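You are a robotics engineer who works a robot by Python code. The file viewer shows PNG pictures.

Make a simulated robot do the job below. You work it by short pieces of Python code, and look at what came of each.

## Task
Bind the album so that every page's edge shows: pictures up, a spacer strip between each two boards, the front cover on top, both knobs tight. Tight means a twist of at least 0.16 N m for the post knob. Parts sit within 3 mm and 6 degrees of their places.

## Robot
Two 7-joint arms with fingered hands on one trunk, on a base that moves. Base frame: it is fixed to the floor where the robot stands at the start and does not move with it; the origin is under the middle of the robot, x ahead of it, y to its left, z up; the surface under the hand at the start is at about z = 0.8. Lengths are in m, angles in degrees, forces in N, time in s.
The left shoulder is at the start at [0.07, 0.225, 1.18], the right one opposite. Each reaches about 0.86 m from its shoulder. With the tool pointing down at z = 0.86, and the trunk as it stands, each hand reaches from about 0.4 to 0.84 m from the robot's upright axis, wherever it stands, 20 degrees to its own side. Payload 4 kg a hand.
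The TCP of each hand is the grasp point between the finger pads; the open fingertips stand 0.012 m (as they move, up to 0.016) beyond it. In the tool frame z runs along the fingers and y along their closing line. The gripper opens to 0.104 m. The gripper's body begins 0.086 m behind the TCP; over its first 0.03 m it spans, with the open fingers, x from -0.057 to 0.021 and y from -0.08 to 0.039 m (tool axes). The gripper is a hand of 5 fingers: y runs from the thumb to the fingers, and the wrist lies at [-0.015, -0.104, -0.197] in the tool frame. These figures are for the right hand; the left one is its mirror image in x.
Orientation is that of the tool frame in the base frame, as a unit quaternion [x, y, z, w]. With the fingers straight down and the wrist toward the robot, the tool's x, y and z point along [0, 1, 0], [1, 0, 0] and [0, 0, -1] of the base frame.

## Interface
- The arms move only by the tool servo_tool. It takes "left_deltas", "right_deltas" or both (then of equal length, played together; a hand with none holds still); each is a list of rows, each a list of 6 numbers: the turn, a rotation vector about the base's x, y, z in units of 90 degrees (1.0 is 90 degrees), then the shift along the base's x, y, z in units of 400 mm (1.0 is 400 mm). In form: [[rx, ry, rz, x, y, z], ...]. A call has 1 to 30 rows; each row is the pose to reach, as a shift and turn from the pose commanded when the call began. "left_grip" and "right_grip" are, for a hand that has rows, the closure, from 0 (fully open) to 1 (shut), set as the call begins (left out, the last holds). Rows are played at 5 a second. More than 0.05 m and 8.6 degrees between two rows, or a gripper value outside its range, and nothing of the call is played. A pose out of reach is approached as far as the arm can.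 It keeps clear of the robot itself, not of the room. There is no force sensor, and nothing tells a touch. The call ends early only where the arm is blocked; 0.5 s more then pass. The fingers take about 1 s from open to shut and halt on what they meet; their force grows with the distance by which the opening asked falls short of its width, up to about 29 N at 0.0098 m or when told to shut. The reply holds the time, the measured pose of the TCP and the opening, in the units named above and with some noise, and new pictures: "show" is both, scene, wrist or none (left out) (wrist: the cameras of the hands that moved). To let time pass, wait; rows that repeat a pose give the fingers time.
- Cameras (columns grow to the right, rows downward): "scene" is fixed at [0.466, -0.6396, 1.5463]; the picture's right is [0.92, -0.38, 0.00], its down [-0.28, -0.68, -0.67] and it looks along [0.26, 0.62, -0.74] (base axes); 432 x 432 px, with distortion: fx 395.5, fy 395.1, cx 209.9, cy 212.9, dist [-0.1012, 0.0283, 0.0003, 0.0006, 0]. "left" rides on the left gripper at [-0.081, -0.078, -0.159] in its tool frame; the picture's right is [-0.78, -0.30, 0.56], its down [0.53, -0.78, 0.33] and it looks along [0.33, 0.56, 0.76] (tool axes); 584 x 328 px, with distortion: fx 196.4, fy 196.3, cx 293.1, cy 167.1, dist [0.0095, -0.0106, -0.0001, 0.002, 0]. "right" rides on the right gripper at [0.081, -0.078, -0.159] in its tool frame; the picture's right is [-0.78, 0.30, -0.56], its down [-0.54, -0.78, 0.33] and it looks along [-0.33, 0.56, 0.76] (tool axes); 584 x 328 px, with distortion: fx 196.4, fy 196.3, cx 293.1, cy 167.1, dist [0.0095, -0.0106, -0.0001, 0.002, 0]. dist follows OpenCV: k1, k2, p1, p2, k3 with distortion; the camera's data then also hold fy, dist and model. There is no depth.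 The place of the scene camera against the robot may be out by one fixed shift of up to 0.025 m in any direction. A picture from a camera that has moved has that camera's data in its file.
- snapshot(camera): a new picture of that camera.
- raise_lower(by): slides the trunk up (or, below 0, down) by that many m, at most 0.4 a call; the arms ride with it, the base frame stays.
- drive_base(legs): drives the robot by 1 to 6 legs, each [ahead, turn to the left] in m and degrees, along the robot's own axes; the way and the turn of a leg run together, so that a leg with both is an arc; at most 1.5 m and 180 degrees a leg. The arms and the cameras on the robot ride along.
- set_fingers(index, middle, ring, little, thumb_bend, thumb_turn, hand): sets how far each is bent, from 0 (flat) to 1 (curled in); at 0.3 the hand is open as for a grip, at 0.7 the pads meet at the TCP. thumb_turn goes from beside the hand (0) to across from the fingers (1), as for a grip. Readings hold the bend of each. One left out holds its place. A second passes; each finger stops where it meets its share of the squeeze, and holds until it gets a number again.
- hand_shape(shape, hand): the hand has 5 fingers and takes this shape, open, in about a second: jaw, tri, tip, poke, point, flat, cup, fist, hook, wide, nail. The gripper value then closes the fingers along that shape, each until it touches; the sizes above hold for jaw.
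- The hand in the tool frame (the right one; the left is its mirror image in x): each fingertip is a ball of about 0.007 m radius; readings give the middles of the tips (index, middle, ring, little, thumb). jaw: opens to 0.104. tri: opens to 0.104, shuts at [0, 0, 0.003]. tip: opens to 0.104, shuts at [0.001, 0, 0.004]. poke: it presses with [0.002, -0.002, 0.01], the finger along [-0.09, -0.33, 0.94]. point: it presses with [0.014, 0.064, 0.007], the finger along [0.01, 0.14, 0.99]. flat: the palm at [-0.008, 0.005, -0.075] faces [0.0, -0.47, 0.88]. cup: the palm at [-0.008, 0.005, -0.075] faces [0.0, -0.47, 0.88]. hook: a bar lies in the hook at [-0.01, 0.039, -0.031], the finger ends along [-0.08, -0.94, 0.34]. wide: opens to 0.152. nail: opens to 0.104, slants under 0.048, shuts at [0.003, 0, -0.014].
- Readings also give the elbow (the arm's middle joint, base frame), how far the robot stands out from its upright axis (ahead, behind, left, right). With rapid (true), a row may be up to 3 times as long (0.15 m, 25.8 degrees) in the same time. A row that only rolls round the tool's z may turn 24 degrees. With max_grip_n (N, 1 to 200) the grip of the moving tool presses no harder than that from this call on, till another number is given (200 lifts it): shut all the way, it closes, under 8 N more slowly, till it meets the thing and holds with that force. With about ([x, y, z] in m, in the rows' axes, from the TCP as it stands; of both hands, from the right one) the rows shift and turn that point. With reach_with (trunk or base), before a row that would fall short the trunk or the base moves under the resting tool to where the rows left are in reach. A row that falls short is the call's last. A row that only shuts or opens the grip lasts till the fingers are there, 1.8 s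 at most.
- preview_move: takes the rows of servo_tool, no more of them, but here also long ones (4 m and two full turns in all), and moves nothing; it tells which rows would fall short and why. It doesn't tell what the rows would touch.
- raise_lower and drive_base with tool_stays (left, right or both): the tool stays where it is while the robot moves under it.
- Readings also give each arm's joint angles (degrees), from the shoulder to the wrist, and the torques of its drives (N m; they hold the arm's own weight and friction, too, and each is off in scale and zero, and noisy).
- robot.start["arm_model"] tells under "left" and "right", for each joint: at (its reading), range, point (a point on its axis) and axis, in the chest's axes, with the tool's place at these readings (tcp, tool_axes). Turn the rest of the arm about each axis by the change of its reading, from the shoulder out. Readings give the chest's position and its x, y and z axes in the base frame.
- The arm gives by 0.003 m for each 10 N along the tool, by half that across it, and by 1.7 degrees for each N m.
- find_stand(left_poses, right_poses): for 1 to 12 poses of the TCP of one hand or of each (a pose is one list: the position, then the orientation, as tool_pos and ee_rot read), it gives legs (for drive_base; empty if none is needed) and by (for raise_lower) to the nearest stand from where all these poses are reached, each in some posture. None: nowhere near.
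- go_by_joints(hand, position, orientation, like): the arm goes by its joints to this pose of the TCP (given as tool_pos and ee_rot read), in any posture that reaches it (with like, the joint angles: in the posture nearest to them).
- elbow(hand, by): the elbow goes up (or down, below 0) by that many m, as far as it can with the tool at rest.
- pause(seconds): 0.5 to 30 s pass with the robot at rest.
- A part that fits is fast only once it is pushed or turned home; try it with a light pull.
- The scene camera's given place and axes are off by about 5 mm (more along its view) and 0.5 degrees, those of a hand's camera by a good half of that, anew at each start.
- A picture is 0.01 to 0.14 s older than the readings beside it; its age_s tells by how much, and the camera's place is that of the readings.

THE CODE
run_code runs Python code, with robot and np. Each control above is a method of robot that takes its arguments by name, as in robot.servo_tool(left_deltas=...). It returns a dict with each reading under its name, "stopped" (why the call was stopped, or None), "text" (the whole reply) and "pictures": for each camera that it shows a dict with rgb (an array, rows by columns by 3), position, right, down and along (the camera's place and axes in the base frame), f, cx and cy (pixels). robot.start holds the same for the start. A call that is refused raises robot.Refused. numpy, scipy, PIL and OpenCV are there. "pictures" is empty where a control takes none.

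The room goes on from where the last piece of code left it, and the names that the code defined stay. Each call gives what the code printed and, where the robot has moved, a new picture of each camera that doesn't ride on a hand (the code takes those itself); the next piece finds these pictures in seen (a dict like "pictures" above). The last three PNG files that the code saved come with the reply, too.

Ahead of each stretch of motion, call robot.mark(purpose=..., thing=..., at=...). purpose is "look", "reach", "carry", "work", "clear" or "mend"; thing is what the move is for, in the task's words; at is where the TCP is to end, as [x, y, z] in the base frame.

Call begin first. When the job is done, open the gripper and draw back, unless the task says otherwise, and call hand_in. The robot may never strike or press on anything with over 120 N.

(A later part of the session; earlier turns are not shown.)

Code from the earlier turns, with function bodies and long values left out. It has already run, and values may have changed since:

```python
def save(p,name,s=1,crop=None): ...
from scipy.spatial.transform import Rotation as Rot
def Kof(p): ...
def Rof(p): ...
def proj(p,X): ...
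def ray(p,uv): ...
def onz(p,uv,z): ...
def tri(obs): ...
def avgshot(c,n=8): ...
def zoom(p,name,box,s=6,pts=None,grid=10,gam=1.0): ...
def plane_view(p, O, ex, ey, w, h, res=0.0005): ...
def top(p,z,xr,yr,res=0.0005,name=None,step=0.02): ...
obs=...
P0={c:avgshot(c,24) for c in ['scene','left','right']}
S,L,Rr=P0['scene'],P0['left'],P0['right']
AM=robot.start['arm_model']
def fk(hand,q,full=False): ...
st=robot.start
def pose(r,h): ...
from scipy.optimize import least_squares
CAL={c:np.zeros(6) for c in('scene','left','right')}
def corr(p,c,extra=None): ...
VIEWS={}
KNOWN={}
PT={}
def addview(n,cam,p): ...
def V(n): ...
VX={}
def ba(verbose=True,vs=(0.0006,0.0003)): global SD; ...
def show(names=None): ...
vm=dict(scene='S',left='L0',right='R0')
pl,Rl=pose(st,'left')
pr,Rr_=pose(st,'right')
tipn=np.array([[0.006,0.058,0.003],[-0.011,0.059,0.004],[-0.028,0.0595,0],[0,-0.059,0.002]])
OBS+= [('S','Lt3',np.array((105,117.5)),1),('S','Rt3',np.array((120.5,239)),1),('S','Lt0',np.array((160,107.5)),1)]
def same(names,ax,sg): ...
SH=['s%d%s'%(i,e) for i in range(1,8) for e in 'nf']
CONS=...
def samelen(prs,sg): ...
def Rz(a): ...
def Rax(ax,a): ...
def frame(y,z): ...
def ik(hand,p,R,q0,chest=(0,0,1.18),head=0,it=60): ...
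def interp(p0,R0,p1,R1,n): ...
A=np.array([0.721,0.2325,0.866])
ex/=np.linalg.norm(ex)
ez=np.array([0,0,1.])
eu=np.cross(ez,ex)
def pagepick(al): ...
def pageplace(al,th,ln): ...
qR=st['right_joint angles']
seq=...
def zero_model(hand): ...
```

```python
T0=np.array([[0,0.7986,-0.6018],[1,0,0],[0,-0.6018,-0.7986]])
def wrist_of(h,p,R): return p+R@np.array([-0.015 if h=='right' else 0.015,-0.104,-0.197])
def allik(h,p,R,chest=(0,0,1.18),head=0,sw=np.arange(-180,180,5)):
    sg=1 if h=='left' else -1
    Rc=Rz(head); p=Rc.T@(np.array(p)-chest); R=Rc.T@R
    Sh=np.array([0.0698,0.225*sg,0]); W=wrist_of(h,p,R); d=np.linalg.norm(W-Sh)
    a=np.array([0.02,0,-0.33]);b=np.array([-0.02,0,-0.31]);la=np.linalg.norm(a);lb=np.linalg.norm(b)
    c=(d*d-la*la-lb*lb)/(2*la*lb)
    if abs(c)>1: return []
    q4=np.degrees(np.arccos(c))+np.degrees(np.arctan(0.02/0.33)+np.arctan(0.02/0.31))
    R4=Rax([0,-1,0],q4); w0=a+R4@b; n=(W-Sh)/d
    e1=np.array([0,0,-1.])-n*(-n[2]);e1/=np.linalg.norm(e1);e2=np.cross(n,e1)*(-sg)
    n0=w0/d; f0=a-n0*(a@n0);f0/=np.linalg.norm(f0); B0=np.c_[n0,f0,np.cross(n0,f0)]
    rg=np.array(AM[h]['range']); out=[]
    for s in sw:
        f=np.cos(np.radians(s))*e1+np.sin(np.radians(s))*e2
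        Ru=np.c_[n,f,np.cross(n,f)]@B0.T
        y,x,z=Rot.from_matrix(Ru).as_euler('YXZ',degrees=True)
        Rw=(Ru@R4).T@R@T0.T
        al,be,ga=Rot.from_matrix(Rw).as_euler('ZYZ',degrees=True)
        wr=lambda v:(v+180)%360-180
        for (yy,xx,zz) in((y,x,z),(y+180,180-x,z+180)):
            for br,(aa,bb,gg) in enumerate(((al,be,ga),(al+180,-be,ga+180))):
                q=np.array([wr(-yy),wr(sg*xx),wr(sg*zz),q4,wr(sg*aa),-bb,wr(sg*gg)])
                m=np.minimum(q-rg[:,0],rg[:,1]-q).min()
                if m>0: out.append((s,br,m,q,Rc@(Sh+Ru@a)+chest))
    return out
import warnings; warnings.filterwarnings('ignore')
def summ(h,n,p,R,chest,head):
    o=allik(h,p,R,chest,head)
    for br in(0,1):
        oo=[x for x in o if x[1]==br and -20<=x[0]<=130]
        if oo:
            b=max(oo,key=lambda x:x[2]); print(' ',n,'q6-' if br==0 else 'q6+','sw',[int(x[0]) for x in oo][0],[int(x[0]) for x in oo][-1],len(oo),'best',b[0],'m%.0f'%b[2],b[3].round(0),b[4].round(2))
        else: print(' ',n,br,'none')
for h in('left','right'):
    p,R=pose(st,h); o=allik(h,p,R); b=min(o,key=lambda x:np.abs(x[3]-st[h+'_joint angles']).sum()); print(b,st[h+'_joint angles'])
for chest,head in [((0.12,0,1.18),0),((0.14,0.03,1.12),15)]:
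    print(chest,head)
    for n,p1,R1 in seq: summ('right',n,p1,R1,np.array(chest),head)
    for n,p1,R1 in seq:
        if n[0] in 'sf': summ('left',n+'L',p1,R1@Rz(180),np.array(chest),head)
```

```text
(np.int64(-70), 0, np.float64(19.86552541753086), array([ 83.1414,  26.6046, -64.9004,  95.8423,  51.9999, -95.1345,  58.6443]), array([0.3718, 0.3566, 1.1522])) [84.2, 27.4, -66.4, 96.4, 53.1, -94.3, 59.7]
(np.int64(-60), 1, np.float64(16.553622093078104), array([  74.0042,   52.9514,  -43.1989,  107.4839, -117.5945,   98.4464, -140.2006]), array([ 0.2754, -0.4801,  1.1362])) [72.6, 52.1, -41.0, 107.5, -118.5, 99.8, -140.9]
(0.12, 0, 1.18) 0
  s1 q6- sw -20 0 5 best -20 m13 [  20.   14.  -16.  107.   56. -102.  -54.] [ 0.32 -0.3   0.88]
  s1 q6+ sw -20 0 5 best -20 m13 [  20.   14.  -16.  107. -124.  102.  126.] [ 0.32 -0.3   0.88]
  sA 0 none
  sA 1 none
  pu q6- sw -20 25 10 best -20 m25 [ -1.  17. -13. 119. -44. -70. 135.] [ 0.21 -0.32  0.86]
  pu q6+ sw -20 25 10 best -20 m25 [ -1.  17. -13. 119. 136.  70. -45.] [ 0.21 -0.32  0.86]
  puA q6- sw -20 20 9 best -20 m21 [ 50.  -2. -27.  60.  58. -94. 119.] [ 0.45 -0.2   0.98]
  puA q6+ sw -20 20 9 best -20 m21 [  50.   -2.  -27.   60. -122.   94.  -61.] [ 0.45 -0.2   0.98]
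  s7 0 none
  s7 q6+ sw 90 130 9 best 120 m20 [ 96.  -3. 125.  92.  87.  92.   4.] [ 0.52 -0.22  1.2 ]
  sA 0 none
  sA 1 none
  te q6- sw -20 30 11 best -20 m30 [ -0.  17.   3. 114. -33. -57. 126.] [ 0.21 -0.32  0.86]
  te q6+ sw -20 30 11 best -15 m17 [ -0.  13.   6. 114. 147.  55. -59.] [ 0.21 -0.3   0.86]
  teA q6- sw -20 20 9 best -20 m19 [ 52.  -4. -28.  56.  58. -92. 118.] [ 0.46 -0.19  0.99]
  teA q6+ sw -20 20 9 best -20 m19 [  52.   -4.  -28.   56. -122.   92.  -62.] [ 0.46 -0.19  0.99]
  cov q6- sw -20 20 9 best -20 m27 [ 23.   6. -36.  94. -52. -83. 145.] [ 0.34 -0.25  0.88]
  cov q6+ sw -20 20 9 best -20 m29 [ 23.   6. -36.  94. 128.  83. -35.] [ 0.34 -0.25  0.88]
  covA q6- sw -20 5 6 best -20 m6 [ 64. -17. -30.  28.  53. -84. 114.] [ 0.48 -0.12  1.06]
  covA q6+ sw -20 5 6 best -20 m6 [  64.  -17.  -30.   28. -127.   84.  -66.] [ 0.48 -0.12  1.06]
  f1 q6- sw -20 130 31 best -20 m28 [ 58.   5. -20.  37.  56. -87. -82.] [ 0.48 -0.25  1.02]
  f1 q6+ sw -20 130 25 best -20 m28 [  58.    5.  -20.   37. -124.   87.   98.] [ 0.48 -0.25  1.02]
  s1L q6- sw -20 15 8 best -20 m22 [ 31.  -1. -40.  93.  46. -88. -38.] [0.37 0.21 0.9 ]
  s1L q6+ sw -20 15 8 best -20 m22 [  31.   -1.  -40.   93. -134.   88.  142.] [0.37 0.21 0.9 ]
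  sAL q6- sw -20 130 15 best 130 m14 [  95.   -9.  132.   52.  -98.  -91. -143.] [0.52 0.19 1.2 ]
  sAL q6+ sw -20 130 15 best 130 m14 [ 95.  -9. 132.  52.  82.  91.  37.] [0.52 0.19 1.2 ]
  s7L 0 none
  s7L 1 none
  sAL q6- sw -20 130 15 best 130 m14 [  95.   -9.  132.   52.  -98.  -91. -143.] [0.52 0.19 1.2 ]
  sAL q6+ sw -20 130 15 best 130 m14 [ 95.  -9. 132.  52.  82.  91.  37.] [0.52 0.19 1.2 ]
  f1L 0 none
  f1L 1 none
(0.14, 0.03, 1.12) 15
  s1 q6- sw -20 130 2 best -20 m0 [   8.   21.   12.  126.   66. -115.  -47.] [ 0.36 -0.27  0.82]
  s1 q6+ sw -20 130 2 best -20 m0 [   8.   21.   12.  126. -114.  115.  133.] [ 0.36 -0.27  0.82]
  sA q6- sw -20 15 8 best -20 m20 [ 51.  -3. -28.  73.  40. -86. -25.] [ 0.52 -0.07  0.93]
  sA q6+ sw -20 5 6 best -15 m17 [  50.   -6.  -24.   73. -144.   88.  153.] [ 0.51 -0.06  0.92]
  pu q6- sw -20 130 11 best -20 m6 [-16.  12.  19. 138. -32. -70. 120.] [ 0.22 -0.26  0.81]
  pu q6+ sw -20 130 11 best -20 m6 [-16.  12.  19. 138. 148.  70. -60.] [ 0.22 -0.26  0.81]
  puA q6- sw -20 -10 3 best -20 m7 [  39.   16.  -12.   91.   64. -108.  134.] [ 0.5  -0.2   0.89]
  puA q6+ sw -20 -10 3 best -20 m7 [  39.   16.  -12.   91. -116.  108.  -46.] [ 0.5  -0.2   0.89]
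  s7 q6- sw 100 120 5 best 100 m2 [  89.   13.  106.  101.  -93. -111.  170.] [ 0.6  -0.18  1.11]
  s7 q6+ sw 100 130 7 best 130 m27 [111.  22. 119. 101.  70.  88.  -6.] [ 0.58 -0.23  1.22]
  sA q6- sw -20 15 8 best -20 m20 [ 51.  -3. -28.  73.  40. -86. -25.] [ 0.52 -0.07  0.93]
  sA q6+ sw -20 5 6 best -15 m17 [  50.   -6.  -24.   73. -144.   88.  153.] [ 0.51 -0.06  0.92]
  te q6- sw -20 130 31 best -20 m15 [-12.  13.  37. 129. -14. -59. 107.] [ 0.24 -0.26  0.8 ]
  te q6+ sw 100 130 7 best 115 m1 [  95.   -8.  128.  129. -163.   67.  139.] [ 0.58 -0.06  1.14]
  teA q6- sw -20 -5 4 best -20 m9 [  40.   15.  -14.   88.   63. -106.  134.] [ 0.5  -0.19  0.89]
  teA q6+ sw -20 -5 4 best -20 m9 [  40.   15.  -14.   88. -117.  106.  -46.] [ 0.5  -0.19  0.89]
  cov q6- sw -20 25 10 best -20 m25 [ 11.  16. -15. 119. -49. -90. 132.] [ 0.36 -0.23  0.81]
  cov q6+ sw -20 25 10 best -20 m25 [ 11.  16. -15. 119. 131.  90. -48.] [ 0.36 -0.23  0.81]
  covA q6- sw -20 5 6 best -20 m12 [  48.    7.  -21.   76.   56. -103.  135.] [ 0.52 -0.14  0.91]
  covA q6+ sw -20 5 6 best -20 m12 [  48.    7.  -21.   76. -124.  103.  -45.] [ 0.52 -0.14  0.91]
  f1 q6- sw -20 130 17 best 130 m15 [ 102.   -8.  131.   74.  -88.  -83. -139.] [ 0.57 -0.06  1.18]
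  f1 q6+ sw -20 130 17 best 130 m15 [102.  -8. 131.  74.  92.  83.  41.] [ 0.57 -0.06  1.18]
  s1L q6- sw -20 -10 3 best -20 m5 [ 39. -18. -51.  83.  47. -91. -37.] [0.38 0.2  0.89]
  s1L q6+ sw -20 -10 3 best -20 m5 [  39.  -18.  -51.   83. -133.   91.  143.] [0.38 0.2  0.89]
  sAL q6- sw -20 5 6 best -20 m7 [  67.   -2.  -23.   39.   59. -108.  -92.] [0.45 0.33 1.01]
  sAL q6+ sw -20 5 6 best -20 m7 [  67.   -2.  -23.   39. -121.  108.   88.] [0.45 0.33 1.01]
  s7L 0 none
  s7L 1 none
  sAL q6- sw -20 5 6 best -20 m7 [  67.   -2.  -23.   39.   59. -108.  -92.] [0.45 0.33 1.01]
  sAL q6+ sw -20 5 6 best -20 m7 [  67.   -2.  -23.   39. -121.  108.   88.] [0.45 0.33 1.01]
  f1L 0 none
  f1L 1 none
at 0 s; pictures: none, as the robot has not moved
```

```python
def summ(h,n,p,R,chest,head,brs=(0,1),sws=(-30,-50,-70,-90)):
    o=allik(h,p,R,np.array(chest),head,sw=sws)
    for br in brs:
        print(' ',n,'q6-' if br==0 else 'q6+',' | '.join('%d: %s e%.2f'%(x[0],np.round(x[3]).astype(int).tolist(),x[4][2]) for x in o if x[1]==br))
for chest,head in [((0.14,0,1.18),0),((0.14,0.03,1.18),15)]:
    print(chest,head)
    for n,p1,R1 in seq: summ('right',n,p1,R1,chest,head,sws=(-30,-55,-80))
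    for n,p1,R1 in seq:
        if n[0] in 'sf': summ('left',n+'L',p1,R1@Rz(180),chest,head,(0,),sws=(-30,-55,-80))
```

```text
(0.14, 0, 1.18) 0
  s1 q6- -30: [20, 22, -23, 111, 62, -95, -49] e0.90 | -55: [33, 39, -45, 111, 75, -76, -41] e0.96 | -80: [57, 49, -77, 111, 87, -55, -37] e1.06
  s1 q6+ -30: [20, 22, -23, 111, -118, 95, 131] e0.90 | -55: [33, 39, -45, 111, -105, 76, 139] e0.96 | -80: [57, 49, -77, 111, -93, 55, 143] e1.06
  sA q6- -55: [69, -20, -66, 34, 72, -57, -32] e1.08 | -80: [76, -18, -88, 34, 96, -50, -31] e1.11
  sA q6+ -55: [69, -20, -66, 34, -108, 57, 148] e1.08 | -80: [76, -18, -88, 34, -84, 50, 149] e1.11
  pu q6- -30: [-2, 25, -19, 123, -43, -77, 142] e0.88 | -55: [11, 44, -39, 123, -34, -91, 160] e0.94
  pu q6+ -30: [-2, 25, -19, 123, 137, 77, -38] e0.88 | -55: [11, 44, -39, 123, 146, 91, -20] e0.94 | -80: [38, 56, -74, 123, 160, 101, 0] e1.03
  puA q6- -30: [50, 4, -37, 67, 67, -90, 125] e0.98 | -55: [60, 13, -59, 67, 87, -77, 128] e1.02 | -80: [73, 17, -84, 67, 108, -63, 126] e1.09
  puA q6+ -30: [50, 4, -37, 67, -113, 90, -55] e0.98 | -55: [60, 13, -59, 67, -93, 77, -52] e1.02 | -80: [73, 17, -84, 67, -72, 63, -54] e1.09
  s7 q6- -55: [7, 51, 1, 96, 89, -97, -80] e0.98 | -80: [14, 69, -23, 96, 106, -78, -82] e1.06
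  s7 q6+ -55: [7, 51, 1, 96, -91, 97, 100] e0.98 | -80: [14, 69, -23, 96, -74, 78, 98] e1.06
  sA q6- -55: [69, -20, -66, 34, 72, -57, -32] e1.08 | -80: [76, -18, -88, 34, 96, -50, -31] e1.11
  sA q6+ -55: [69, -20, -66, 34, -108, 57, 148] e1.08 | -80: [76, -18, -88, 34, -84, 50, 149] e1.11
  te q6- -30: [-4, 24, -1, 117, -32, -62, 134] e0.88 | -55: [0, 45, -17, 117, -28, -73, 154] e0.94
  te q6+ -30: [-4, 24, -1, 117, 148, 62, -46] e0.88 | -55: [0, 45, -17, 117, 152, 73, -26] e0.94 | -80: [18, 62, -46, 117, 159, 82, -6] e1.03
  teA q6- -30: [51, 1, -38, 63, 66, -89, 125] e0.98 | -55: [61, 10, -60, 63, 87, -75, 128] e1.03 | -80: [73, 14, -84, 63, 109, -62, 126] e1.09
  teA q6+ -30: [51, 1, -38, 63, -114, 89, -55] e0.98 | -55: [61, 10, -60, 63, -93, 75, -52] e1.03 | -80: [73, 14, -84, 63, -71, 62, -54] e1.09
  cov q6- -30: [26, 12, -44, 98, -46, -91, 150] e0.89 | -55: [41, 23, -66, 98, -28, -103, 166] e0.95
  cov q6+ -30: [26, 12, -44, 98, 134, 91, -30] e0.89 | -55: [41, 23, -66, 98, 152, 103, -14] e0.95
  covA q6- -30: [60, -11, -41, 42, 62, -84, 122] e1.03 | -55: [67, -6, -63, 42, 85, -75, 125] e1.06 | -80: [75, -4, -86, 42, 108, -66, 124] e1.10
  covA q6+ -30: [60, -11, -41, 42, -118, 84, -58] e1.03 | -55: [67, -6, -63, 42, -95, 75, -55] e1.06 | -80: [75, -4, -86, 42, -72, 66, -56] e1.10
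  f1 q6- -30: [54, 10, -29, 48, 65, -87, -75] e1.00 | -55: [61, 17, -54, 48, 87, -76, -73] e1.03 | -80: [70, 21, -80, 48, 110, -66, -75] e1.08
  f1 q6+ -30: [54, 10, -29, 48, -115, 87, 105] e1.00 | -55: [61, 17, -54, 48, -93, 76, 107] e1.03 | -80: [70, 21, -80, 48, -70, 66, 105] e1.08
  s1L q6- -30: [34, 5, -49, 97, 51, -83, -31] e0.91 | -55: [50, 15, -69, 97, 64, -67, -20] e0.98 | -80: [68, 18, -91, 97, 76, -49, -12] e1.06
  sAL q6- -30: [50, 23, -20, 61, 69, -108, -88] e1.00 | -55: [57, 33, -45, 61, 91, -95, -85] e1.04 | -80: [70, 39, -74, 61, 113, -82, -88] e1.09
  s7L q6- 
  sAL q6- -30: [50, 23, -20, 61, 69, -108, -88] e1.00 | -55: [57, 33, -45, 61, 91, -95, -85] e1.04 | -80: [70, 39, -74, 61, 113, -82, -88] e1.09
  f1L q6- 
(0.14, 0.03, 1.18) 15
  s1 q6- -30: [-1, 27, 6, 122, 65, -100, -53] e0.89 | -55: [-1, 48, -7, 122, 76, -79, -45] e0.96 | -80: [13, 68, -32, 122, 86, -57, -41] e1.05
  s1 q6+ -30: [-1, 27, 6, 122, -115, 100, 127] e0.89 | -55: [-1, 48, -7, 122, -104, 79, 135] e0.96 | -80: [13, 68, -32, 122, -94, 57, 139] e1.05
  sA q6- -30: [50, 2, -38, 70, 46, -75, -24] e0.98 | -55: [60, 11, -60, 70, 63, -63, -15] e1.03 | -80: [74, 15, -84, 70, 80, -49, -9] e1.09
  sA q6+ -30: [50, 2, -38, 70, -134, 75, 156] e0.98 | -55: [60, 11, -60, 70, -117, 63, 165] e1.03 | -80: [74, 15, -84, 70, -100, 49, 171] e1.09
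  pu q6- -30: [-23, 18, 13, 131, -39, -65, 137] e0.88 | -55: [-26, 40, 3, 131, -36, -79, 157] e0.94
  pu q6+ -30: [-23, 18, 13, 131, 141, 65, -43] e0.88 | -55: [-26, 40, 3, 131, 144, 79, -23] e0.94 | -80: [-24, 61, -12, 131, 152, 92, -4] e1.02
  puA q6- -30: [36, 22, -20, 88, 68, -96, 130] e0.94 | -55: [46, 36, -43, 88, 85, -79, 134] e1.00 | -80: [65, 45, -74, 88, 104, -61, 133] e1.08
  puA q6+ -30: [36, 22, -20, 88, -112, 96, -50] e0.94 | -55: [46, 36, -43, 88, -95, 79, -46] e1.00 | -80: [65, 45, -74, 88, -76, 61, -47] e1.08
  s7 q6- -55: [-24, 47, 40, 97, 90, -103, -87] e0.98 | -55: [156, 133, -140, 97, 90, -103, -87] e0.98 | -80: [-43, 61, 39, 97, 106, -84, -90] e1.06 | -80: [137, 119, -141, 97, 106, -84, -90] e1.06
  s7 q6+ -55: [-24, 47, 40, 97, -90, 103, 93] e0.98 | -55: [156, 133, -140, 97, -90, 103, 93] e0.98 | -80: [-43, 61, 39, 97, -74, 84, 90] e1.06 | -80: [137, 119, -141, 97, -74, 84, 90] e1.06
  sA q6- -30: [50, 2, -38, 70, 46, -75, -24] e0.98 | -55: [60, 11, -60, 70, 63, -63, -15] e1.03 | -80: [74, 15, -84, 70, 80, -49, -9] e1.09
  sA q6+ -30: [50, 2, -38, 70, -134, 75, 156] e0.98 | -55: [60, 11, -60, 70, -117, 63, 165] e1.03 | -80: [74, 15, -84, 70, -100, 49, 171] e1.09
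  te q6- -30: [-20, 16, 31, 122, -23, -51, 124] e0.88 | -55: [-30, 35, 22, 122, -26, -61, 149] e0.94 | -80: [-40, 55, 15, 122, -24, -71, 171] e1.03
  te q6+ -30: [-20, 16, 31, 122, 157, 51, -56] e0.88 | -55: [-30, 35, 22, 122, 154, 61, -31] e0.94 | -80: [-40, 55, 15, 122, 156, 71, -9] e1.03
  teA q6- -30: [37, 20, -22, 85, 67, -94, 130] e0.94 | -55: [47, 34, -46, 85, 85, -77, 135] e1.00 | -80: [66, 42, -76, 85, 103, -60, 133] e1.08
  teA q6+ -30: [37, 20, -22, 85, -113, 94, -50] e0.94 | -55: [47, 34, -46, 85, -95, 77, -45] e1.00 | -80: [66, 42, -76, 85, -77, 60, -47] e1.08
  cov q6- -30: [9, 23, -23, 113, -47, -90, 147] e0.88 | -55: [22, 40, -44, 113, -32, -104, 164] e0.94
  cov q6+ -30: [9, 23, -23, 113, 133, 90, -33] e0.88 | -55: [22, 40, -44, 113, 148, 104, -16] e0.94
  covA q6- -30: [46, 12, -30, 72, 62, -92, 133] e0.97 | -55: [56, 23, -54, 72, 81, -77, 137] e1.02 | -80: [70, 28, -80, 72, 101, -62, 137] e1.08
  covA q6+ -30: [46, 12, -30, 72, -118, 92, -47] e0.97 | -55: [56, 23, -54, 72, -99, 77, -43] e1.02 | -80: [70, 28, -80, 72, -79, 62, -43] e1.08
  f1 q6- -30: [37, 29, -10, 70, 65, -94, -71] e0.96 | -55: [43, 41, -34, 70, 86, -79, -67] e1.00 | -80: [58, 50, -66, 70, 106, -65, -69] e1.07
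  f1 q6+ -30: [37, 29, -10, 70, -115, 94, 109] e0.96 | -55: [43, 41, -34, 70, -94, 79, 113] e1.00 | -80: [58, 50, -66, 70, -74, 65, 111] e1.07
  s1L q6- -30: [41, -13, -60, 78, 53, -79, -37] e0.95 | -55: [55, -7, -77, 78, 69, -65, -29] e1.00 | -80: [70, -6, -95, 78, 86, -49, -25] e1.07
  sAL q6- -30: [66, 0, -33, 32, 66, -100, -97] e1.06 | -55: [71, 4, -57, 32, 90, -93, -96] e1.08 | -80: [77, 7, -82, 32, 114, -86, -97] e1.11
  s7L q6- 
  sAL q6- -30: [66, 0, -33, 32, 66, -100, -97] e1.06 | -55: [71, 4, -57, 32, 90, -93, -96] e1.08 | -80: [77, 7, -82, 32, 114, -86, -97] e1.11
  f1L q6-
at 0 s; pictures: none, as the robot has not moved
```

```python
import time
t0=time.time()
ps=[robot.snapshot(camera='right')['pictures']['right'] for i in range(12)]
print(time.time()-t0)
print(np.std([p['position'] for p in ps],0)*1000,np.degrees(np.std([p['along'] for p in ps],0)), np.std([p['rgb'].astype(float) for p in ps],0).mean())
print(np.array([p['position'] for p in ps[:4]]))
chest=np.array([0.144,0.015,1.18]);head=12
MNT={'right':(np.array([0.081,-0.078,-0.159]),np.array([[-0.7766,0.2962,-0.5559],[-0.5346,-0.7768,0.333],[-0.333,0.5558,0.7616]]))}
MNT['left']=(np.array([-0.081,-0.078,-0.159]),np.array([[-0.7766,-0.2962,0.5559],[0.5346,-0.7768,0.333],[0.333,0.5558,0.7616]]))
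def simcam(h,p,R):
    q=dict(P0[h]); q['position']=p+R@MNT[h][0]; q['right'],q['down'],q['along']=MNT[h][1]@R.T; return q
R0=frame([1,0,0],[0,0,-1])
for pitch,yaw,off in[(40,-30,(-0.15,-0.04,0.02)),(45,-40,(-0.15,-0.04,0.02)),(35,-35,(-0.15,-0.03,0.02))]:
    R=Rz(yaw)@Rax([0,1,0],-pitch)@R0; p=A-R@np.array(off)
    c=simcam('left',p,R)
    print(p,'cam',c['position'],'wrist',wrist_of('left',p,R),proj(c,[PT[k] for k in('pNt','pFt','pNb','pFb','bcFR')]).round(0).tolist(),'thumb',p+R@[0,-0.06,0])
    summ('left','obs',p,R,chest,head,(0,),sws=(-30,-55,-80))
for al in(10,20,30):
    print(al)
    for n,pp in(('pu',[0.67,-0.32,0.915]),('bl',[0.685,-0.208,0.915]),('te',[0.69,-0.41,0.915]),('cov',[0.765,-0.17,0.915])):
        summ('right',n,np.array(pp),pagepick(al),chest,head,(0,),sws=(-20,-35,-50))
    summ('right','puA',*pageplace(al,15,.185),chest,head,(0,),sws=(-30,-55,-80));summ('right','covA',*pageplace(al,20,.095),chest,head,(0,),sws=(-30,-55,-80))
summ('right','sA',A-[0,0,.04],frame(eu,-ez),chest,head,(0,),sws=(-30,-55,-80))
summ('right','s7',np.array([0.548,-0.372,0.83]),frame([0,1,0],-ez),chest,head,(0,),sws=(-30,-55,-80))
summ('right','s7h',np.array([0.548,-0.372,0.98]),frame([0,1,0],-ez),chest,head,(0,),sws=(-30,-55,-80,-100))
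summ('right','f1',np.array([0.773,-0.105,0.82]),frame([0,-1,0],-ez),chest,head,(0,),sws=(-30,-55,-80))
```

```text
6.607050180435181
[0. 0. 0.] [0. 0. 0.] 3.7214841089233857
[[ 0.4779 -0.2018  1.2758]
 [ 0.4779 -0.2018  1.2758]
 [ 0.4779 -0.2018  1.2758]
 [ 0.4779 -0.2018  1.2758]]
[0.8114 0.3535 0.907 ] cam [0.6306 0.3643 0.9787] wrist [0.6402 0.4697 0.9911] [[582.0, 170.0], [451.0, 150.0], [598.0, 229.0], [472.0, 187.0], [595.0, 68.0]] thumb [0.7716 0.3765 0.8685]
  obs q6- -30: [38, 24, -16, 67, 88, -45, -60] e0.95 | -55: [45, 35, -40, 67, 111, -31, -64] e1.00 | -80: [59, 43, -71, 67, 152, -20, -86] e1.06
[0.8283 0.3383 0.9084] cam [0.6478 0.384  0.9657] wrist [0.6748 0.4866 0.9742] [[588.0, 157.0], [447.0, 157.0], [610.0, 221.0], [471.0, 196.0], [558.0, 89.0]] thumb [0.7958 0.3656 0.866 ]
  obs q6- -30: [46, 21, -19, 49, 106, -53, -81] e0.98 | -55: [52, 30, -44, 49, 134, -44, -88] e1.01
[0.8178 0.3479 0.8996] cam [0.6443 0.3705 0.9851] wrist [0.664  0.4738 1.0013] [[569.0, 156.0], [438.0, 141.0], [581.0, 210.0], [457.0, 176.0], [558.0, 60.0]] thumb [0.7775 0.376  0.8652]
  obs q6- -30: [44, 23, -18, 60, 87, -51, -62] e0.97 | -55: [50, 33, -43, 60, 110, -39, -65] e1.01 | -80: [63, 39, -72, 60, 144, -28, -79] e1.06
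10
  pu q6- -20: [-21, 11, 8, 126, -55, -54, 149] e0.87 | -35: [-22, 24, 1, 126, -53, -65, 158] e0.89 | -50: [-22, 37, -7, 126, -50, -76, 167] e0.93
  bl q6- -20: [-9, 18, -20, 122, -64, -80, 156] e0.87 | -35: [-3, 30, -30, 122, -58, -91, 162] e0.89 | -50: [7, 40, -44, 122, -50, -102, 170] e0.92
  te q6- -20: [-17, 8, 27, 119, -37, -38, 134] e0.86 | -35: [-22, 19, 20, 119, -41, -47, 149] e0.89 | -50: [-26, 31, 13, 119, -42, -56, 162] e0.92
  cov q6- -20: [7, 14, -23, 107, -62, -80, 155] e0.86 | -35: [13, 25, -35, 107, -54, -90, 162] e0.89 | -50: [22, 33, -48, 107, -44, -99, 170] e0.92
  puA q6- -30: [35, 19, -25, 93, 61, -90, 141] e0.93 | -55: [46, 33, -48, 93, 76, -72, 148] e0.99 | -80: [66, 42, -78, 93, 92, -54, 150] e1.08
  covA q6- -30: [45, 9, -34, 77, 54, -86, 144] e0.96 | -55: [56, 19, -57, 77, 72, -72, 151] e1.01 | -80: [71, 25, -83, 77, 90, -56, 154] e1.08
20
  pu q6- -20: [-19, 12, 9, 130, -42, -64, 132] e0.87 | -35: [-20, 25, 2, 130, -41, -73, 143] e0.89 | -50: [-19, 39, -5, 130, -38, -82, 154] e0.93
  bl q6- -20: [-6, 18, -19, 126, -54, -86, 142] e0.86 | -35: [0, 30, -29, 126, -48, -97, 151] e0.89 | -50: [9, 41, -42, 126, -40, -106, 161] e0.93
  te q6- -20: [-15, 10, 27, 123, -25, -51, 118] e0.86 | -35: [-20, 22, 21, 123, -28, -57, 133] e0.89 | -50: [-25, 34, 15, 123, -28, -63, 146] e0.93
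  cov q6- -20: [10, 14, -22, 110, -53, -86, 143] e0.87 | -35: [16, 25, -33, 110, -44, -95, 151] e0.89 | -50: [24, 34, -47, 110, -35, -103, 161] e0.93
  puA q6- -30: [39, 18, -25, 85, 67, -94, 131] e0.95 | -55: [50, 31, -48, 85, 85, -78, 135] e1.00 | -80: [67, 39, -78, 85, 104, -60, 134] e1.08
  covA q6- -30: [49, 7, -34, 67, 61, -90, 132] e0.98 | -55: [59, 17, -57, 67, 81, -76, 137] e1.02 | -80: [72, 21, -82, 67, 102, -62, 136] e1.08
30
  pu q6- -20: [-14, 14, 9, 132, -34, -76, 119] e0.87 | -35: [-15, 27, 3, 132, -31, -83, 131] e0.89 | -50: [-15, 41, -4, 132, -26, -90, 144] e0.93
  bl q6- -20: [-1, 18, -18, 128, -47, -95, 130] e0.86 | -35: [4, 30, -27, 128, -39, -104, 141] e0.89 | -50: [13, 41, -40, 128, -29, -112, 153] e0.93
  te q6- -20: [-11, 13, 27, 125, -19, -64, 107] e0.86 | -35: [-17, 25, 21, 125, -18, -69, 121] e0.89 | -50: [-21, 37, 16, 125, -17, -73, 135] e0.93
  cov q6- -20: [14, 14, -21, 111, -45, -94, 132] e0.87 | -35: [19, 25, -32, 111, -36, -102, 142] e0.90 | -50: [28, 34, -45, 111, -25, -108, 153] e0.94
  puA q6- -30: [44, 16, -26, 74, 72, -100, 120] e0.96 | -55: [54, 28, -50, 74, 91, -84, 123] e1.01 | -80: [69, 34, -78, 74, 112, -69, 119] e1.08
  covA q6- -30: [54, 5, -33, 54, 66, -94, 120] e1.00 | -55: [62, 12, -57, 54, 88, -83, 122] e1.04 | -80: [73, 16, -82, 54, 111, -71, 120] e1.09
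  sA q6- -30: [50, -4, -42, 60, 46, -68, -27] e0.98 | -55: [60, 4, -64, 60, 63, -57, -19] e1.02 | -80: [71, 7, -87, 60, 82, -45, -14] e1.07
  s7 q6- -55: [-19, 48, 33, 100, 90, -101, -84] e0.97 | -55: [161, 132, -147, 100, 90, -101, -84] e0.97 | -80: [-37, 64, 31, 100, 105, -81, -87] e1.06
  s7h q6- -55: [-20, 61, 46, 106, 107, -108, -68] e1.04 | -55: [160, 119, -134, 106, 107, -108, -68] e1.04 | -80: [-63, 72, 70, 106, 120, -89, -76] e1.14 | -80: [117, 108, -110, 106, 120, -89, -76] e1.14 | -100: [64, 107, -72, 106, 133, -76, -86] e1.22
  f1 q6- -80: [69, 23, -82, 66, 50, -112, 142] e1.07
at 0 s; pictures: none, as the robot has not moved
```

```python
robot.mark(purpose='reach',thing='stand from which the strips, the pages and the album are reached',at=[0.746,-0.145,1.1175])
r=robot.drive_base(legs=[[0.145,12]])
print(r['text'])
LAST=r
L1=avgshot('left',12);R1=avgshot('right',12);S1=avgshot('scene',12)
save(L1,'l.png',2.5);save(R1,'r.png',2.5)
```

```text
t: 2.0
left_tool_pos: [0.7189, 0.2219, 1.0726]
left_ee_rot: [0.632, 0.775, 0.0, 0.0]
left_grip_width: 0.1037
left_shape: jaw
left_bend: [0.3, 0.3, 0.3, 0.3, 0.3, 0.97]
left_fingertips: [[-0.0061, 0.0578, 0.0034], [0.011, 0.0594, 0.0035], [0.0273, 0.0599, 0.0002], [0.0432, 0.0572, -0.0197], [0.0001, -0.0588, 0.0023]]
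left_joint angles: [84.2, 27.4, -66.4, 96.4, 53.2, -94.3, 59.6]
left_joint torques: [17.66, -0.82, 5.63, -0.06, -0.89, 0.68, 0.25]
left_elbow: [0.4325, 0.4429, 1.1581]
right_tool_pos: [0.7447, -0.1489, 1.1183]
right_ee_rot: [0.632, 0.775, 0.0, -0.001]
right_grip_width: 0.1037
right_shape: jaw
right_bend: [0.3, 0.3, 0.3, 0.3, 0.3, 0.97]
right_fingertips: [[0.0057, 0.057, 0.0026], [-0.0112, 0.0589, 0.0036], [-0.0281, 0.0584, 0.0001], [-0.0429, 0.0573, -0.0188], [0.0002, -0.0587, 0.0011]]
right_joint angles: [72.7, 52.0, -41.0, 107.5, -118.5, 99.8, -140.9]
right_joint torques: [14.48, 2.13, 6.6, 0.8, -0.51, -0.66, -0.01]
right_elbow: [0.5135, -0.3972, 1.1316]
trunk travel left (down, up): [-0.675, 0.265]
robot x, y, heading: [0.1456, 0.0185, 11.7]
stands out: [0.68, 0.27, 0.435, 0.558]
chest position: [0.1439, 0.0141, 1.1793]
chest axes: [[0.9792, 0.2027, 0.0007], [-0.2027, 0.9792, 0.0003], [-0.0006, -0.0004, 1.0]]
at 2 s; pictures: scene, l.png, r.png
```

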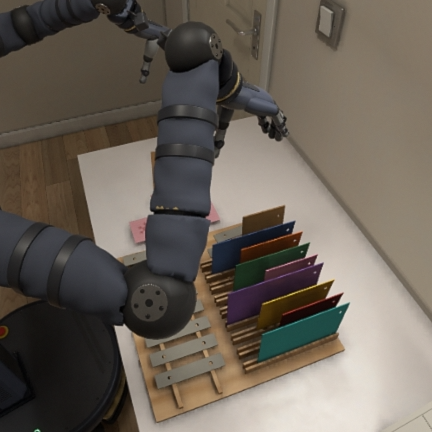

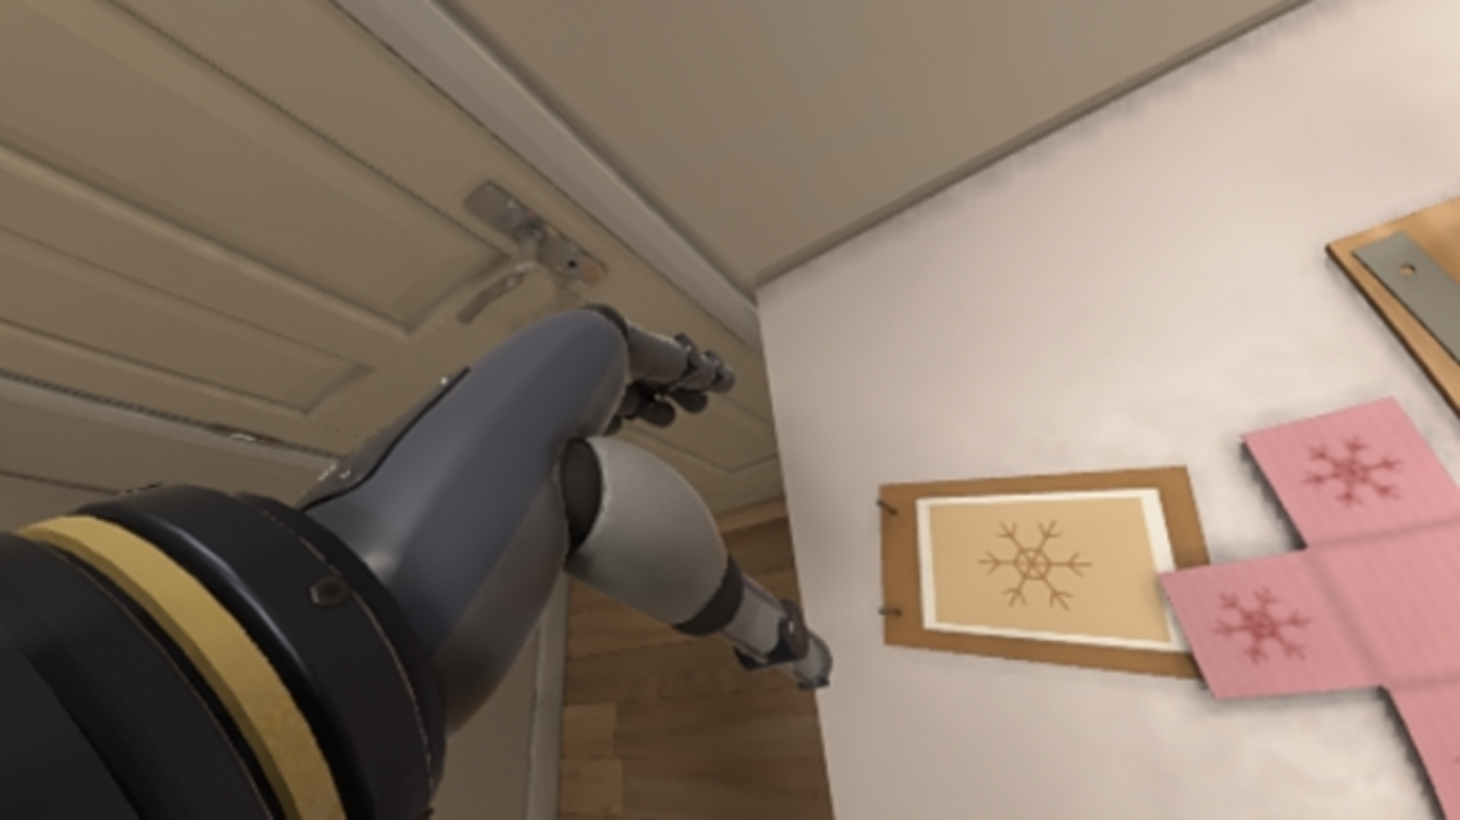

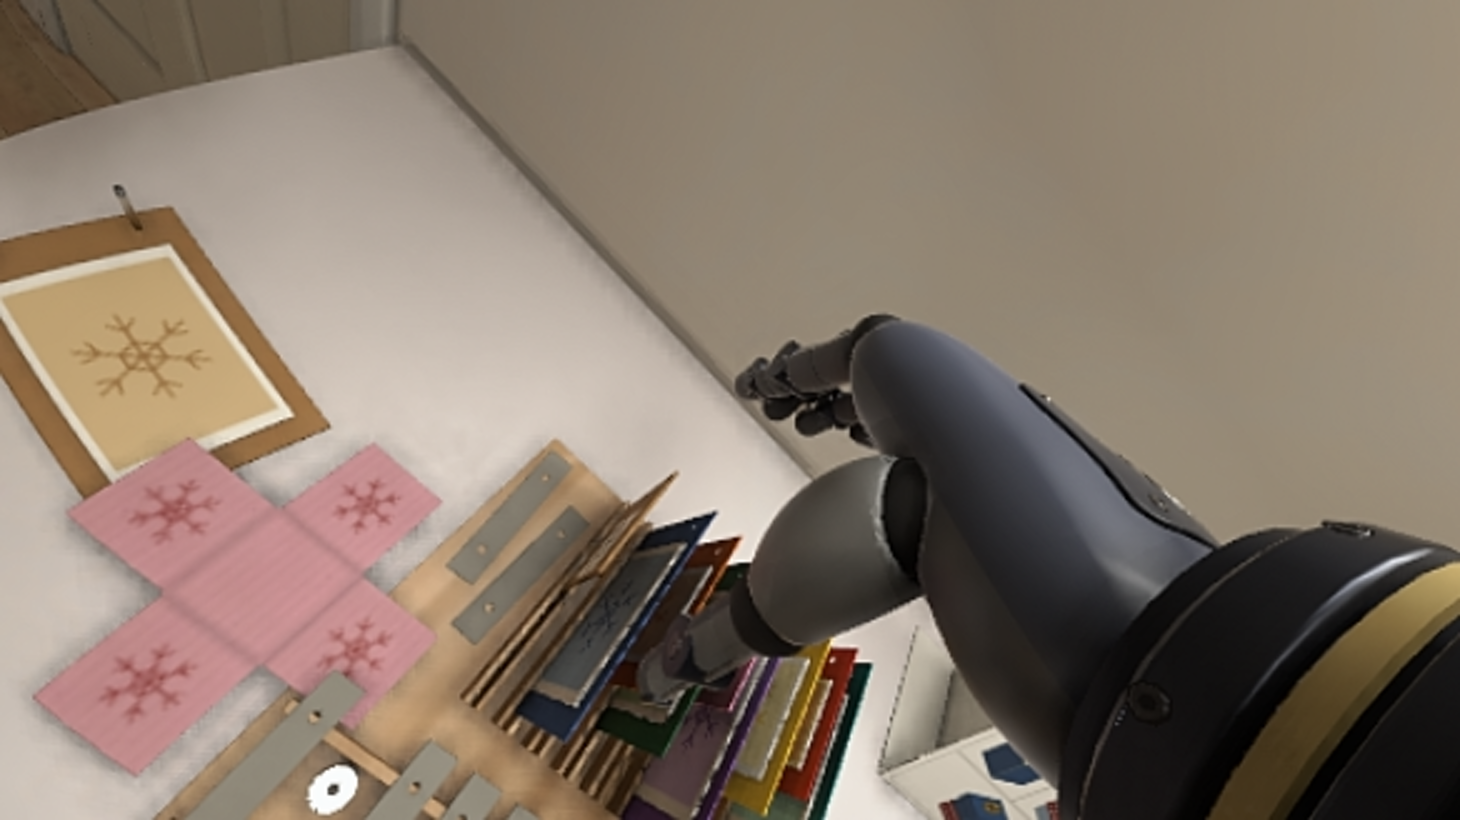

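```python
addview('L1','left',L1);addview('R1','right',R1)
def pred(v,names=None): 
    names=names or [n for n in PT if n[1]!='t' or n[0] not in 'LR']
    return proj(V(v),[PT[n] for n in names])
zoom(L1,'a.png',(340,80,584,290),6,pts=pred('L1'))
zoom(R1,'b.png',(0,60,190,240),7,pts=pred('R1'))
zoom(R1,'c.png',(100,160,360,328),6,pts=pred('R1'))
```

```text
at 2 s; pictures: a.png, b.png, c.png
```

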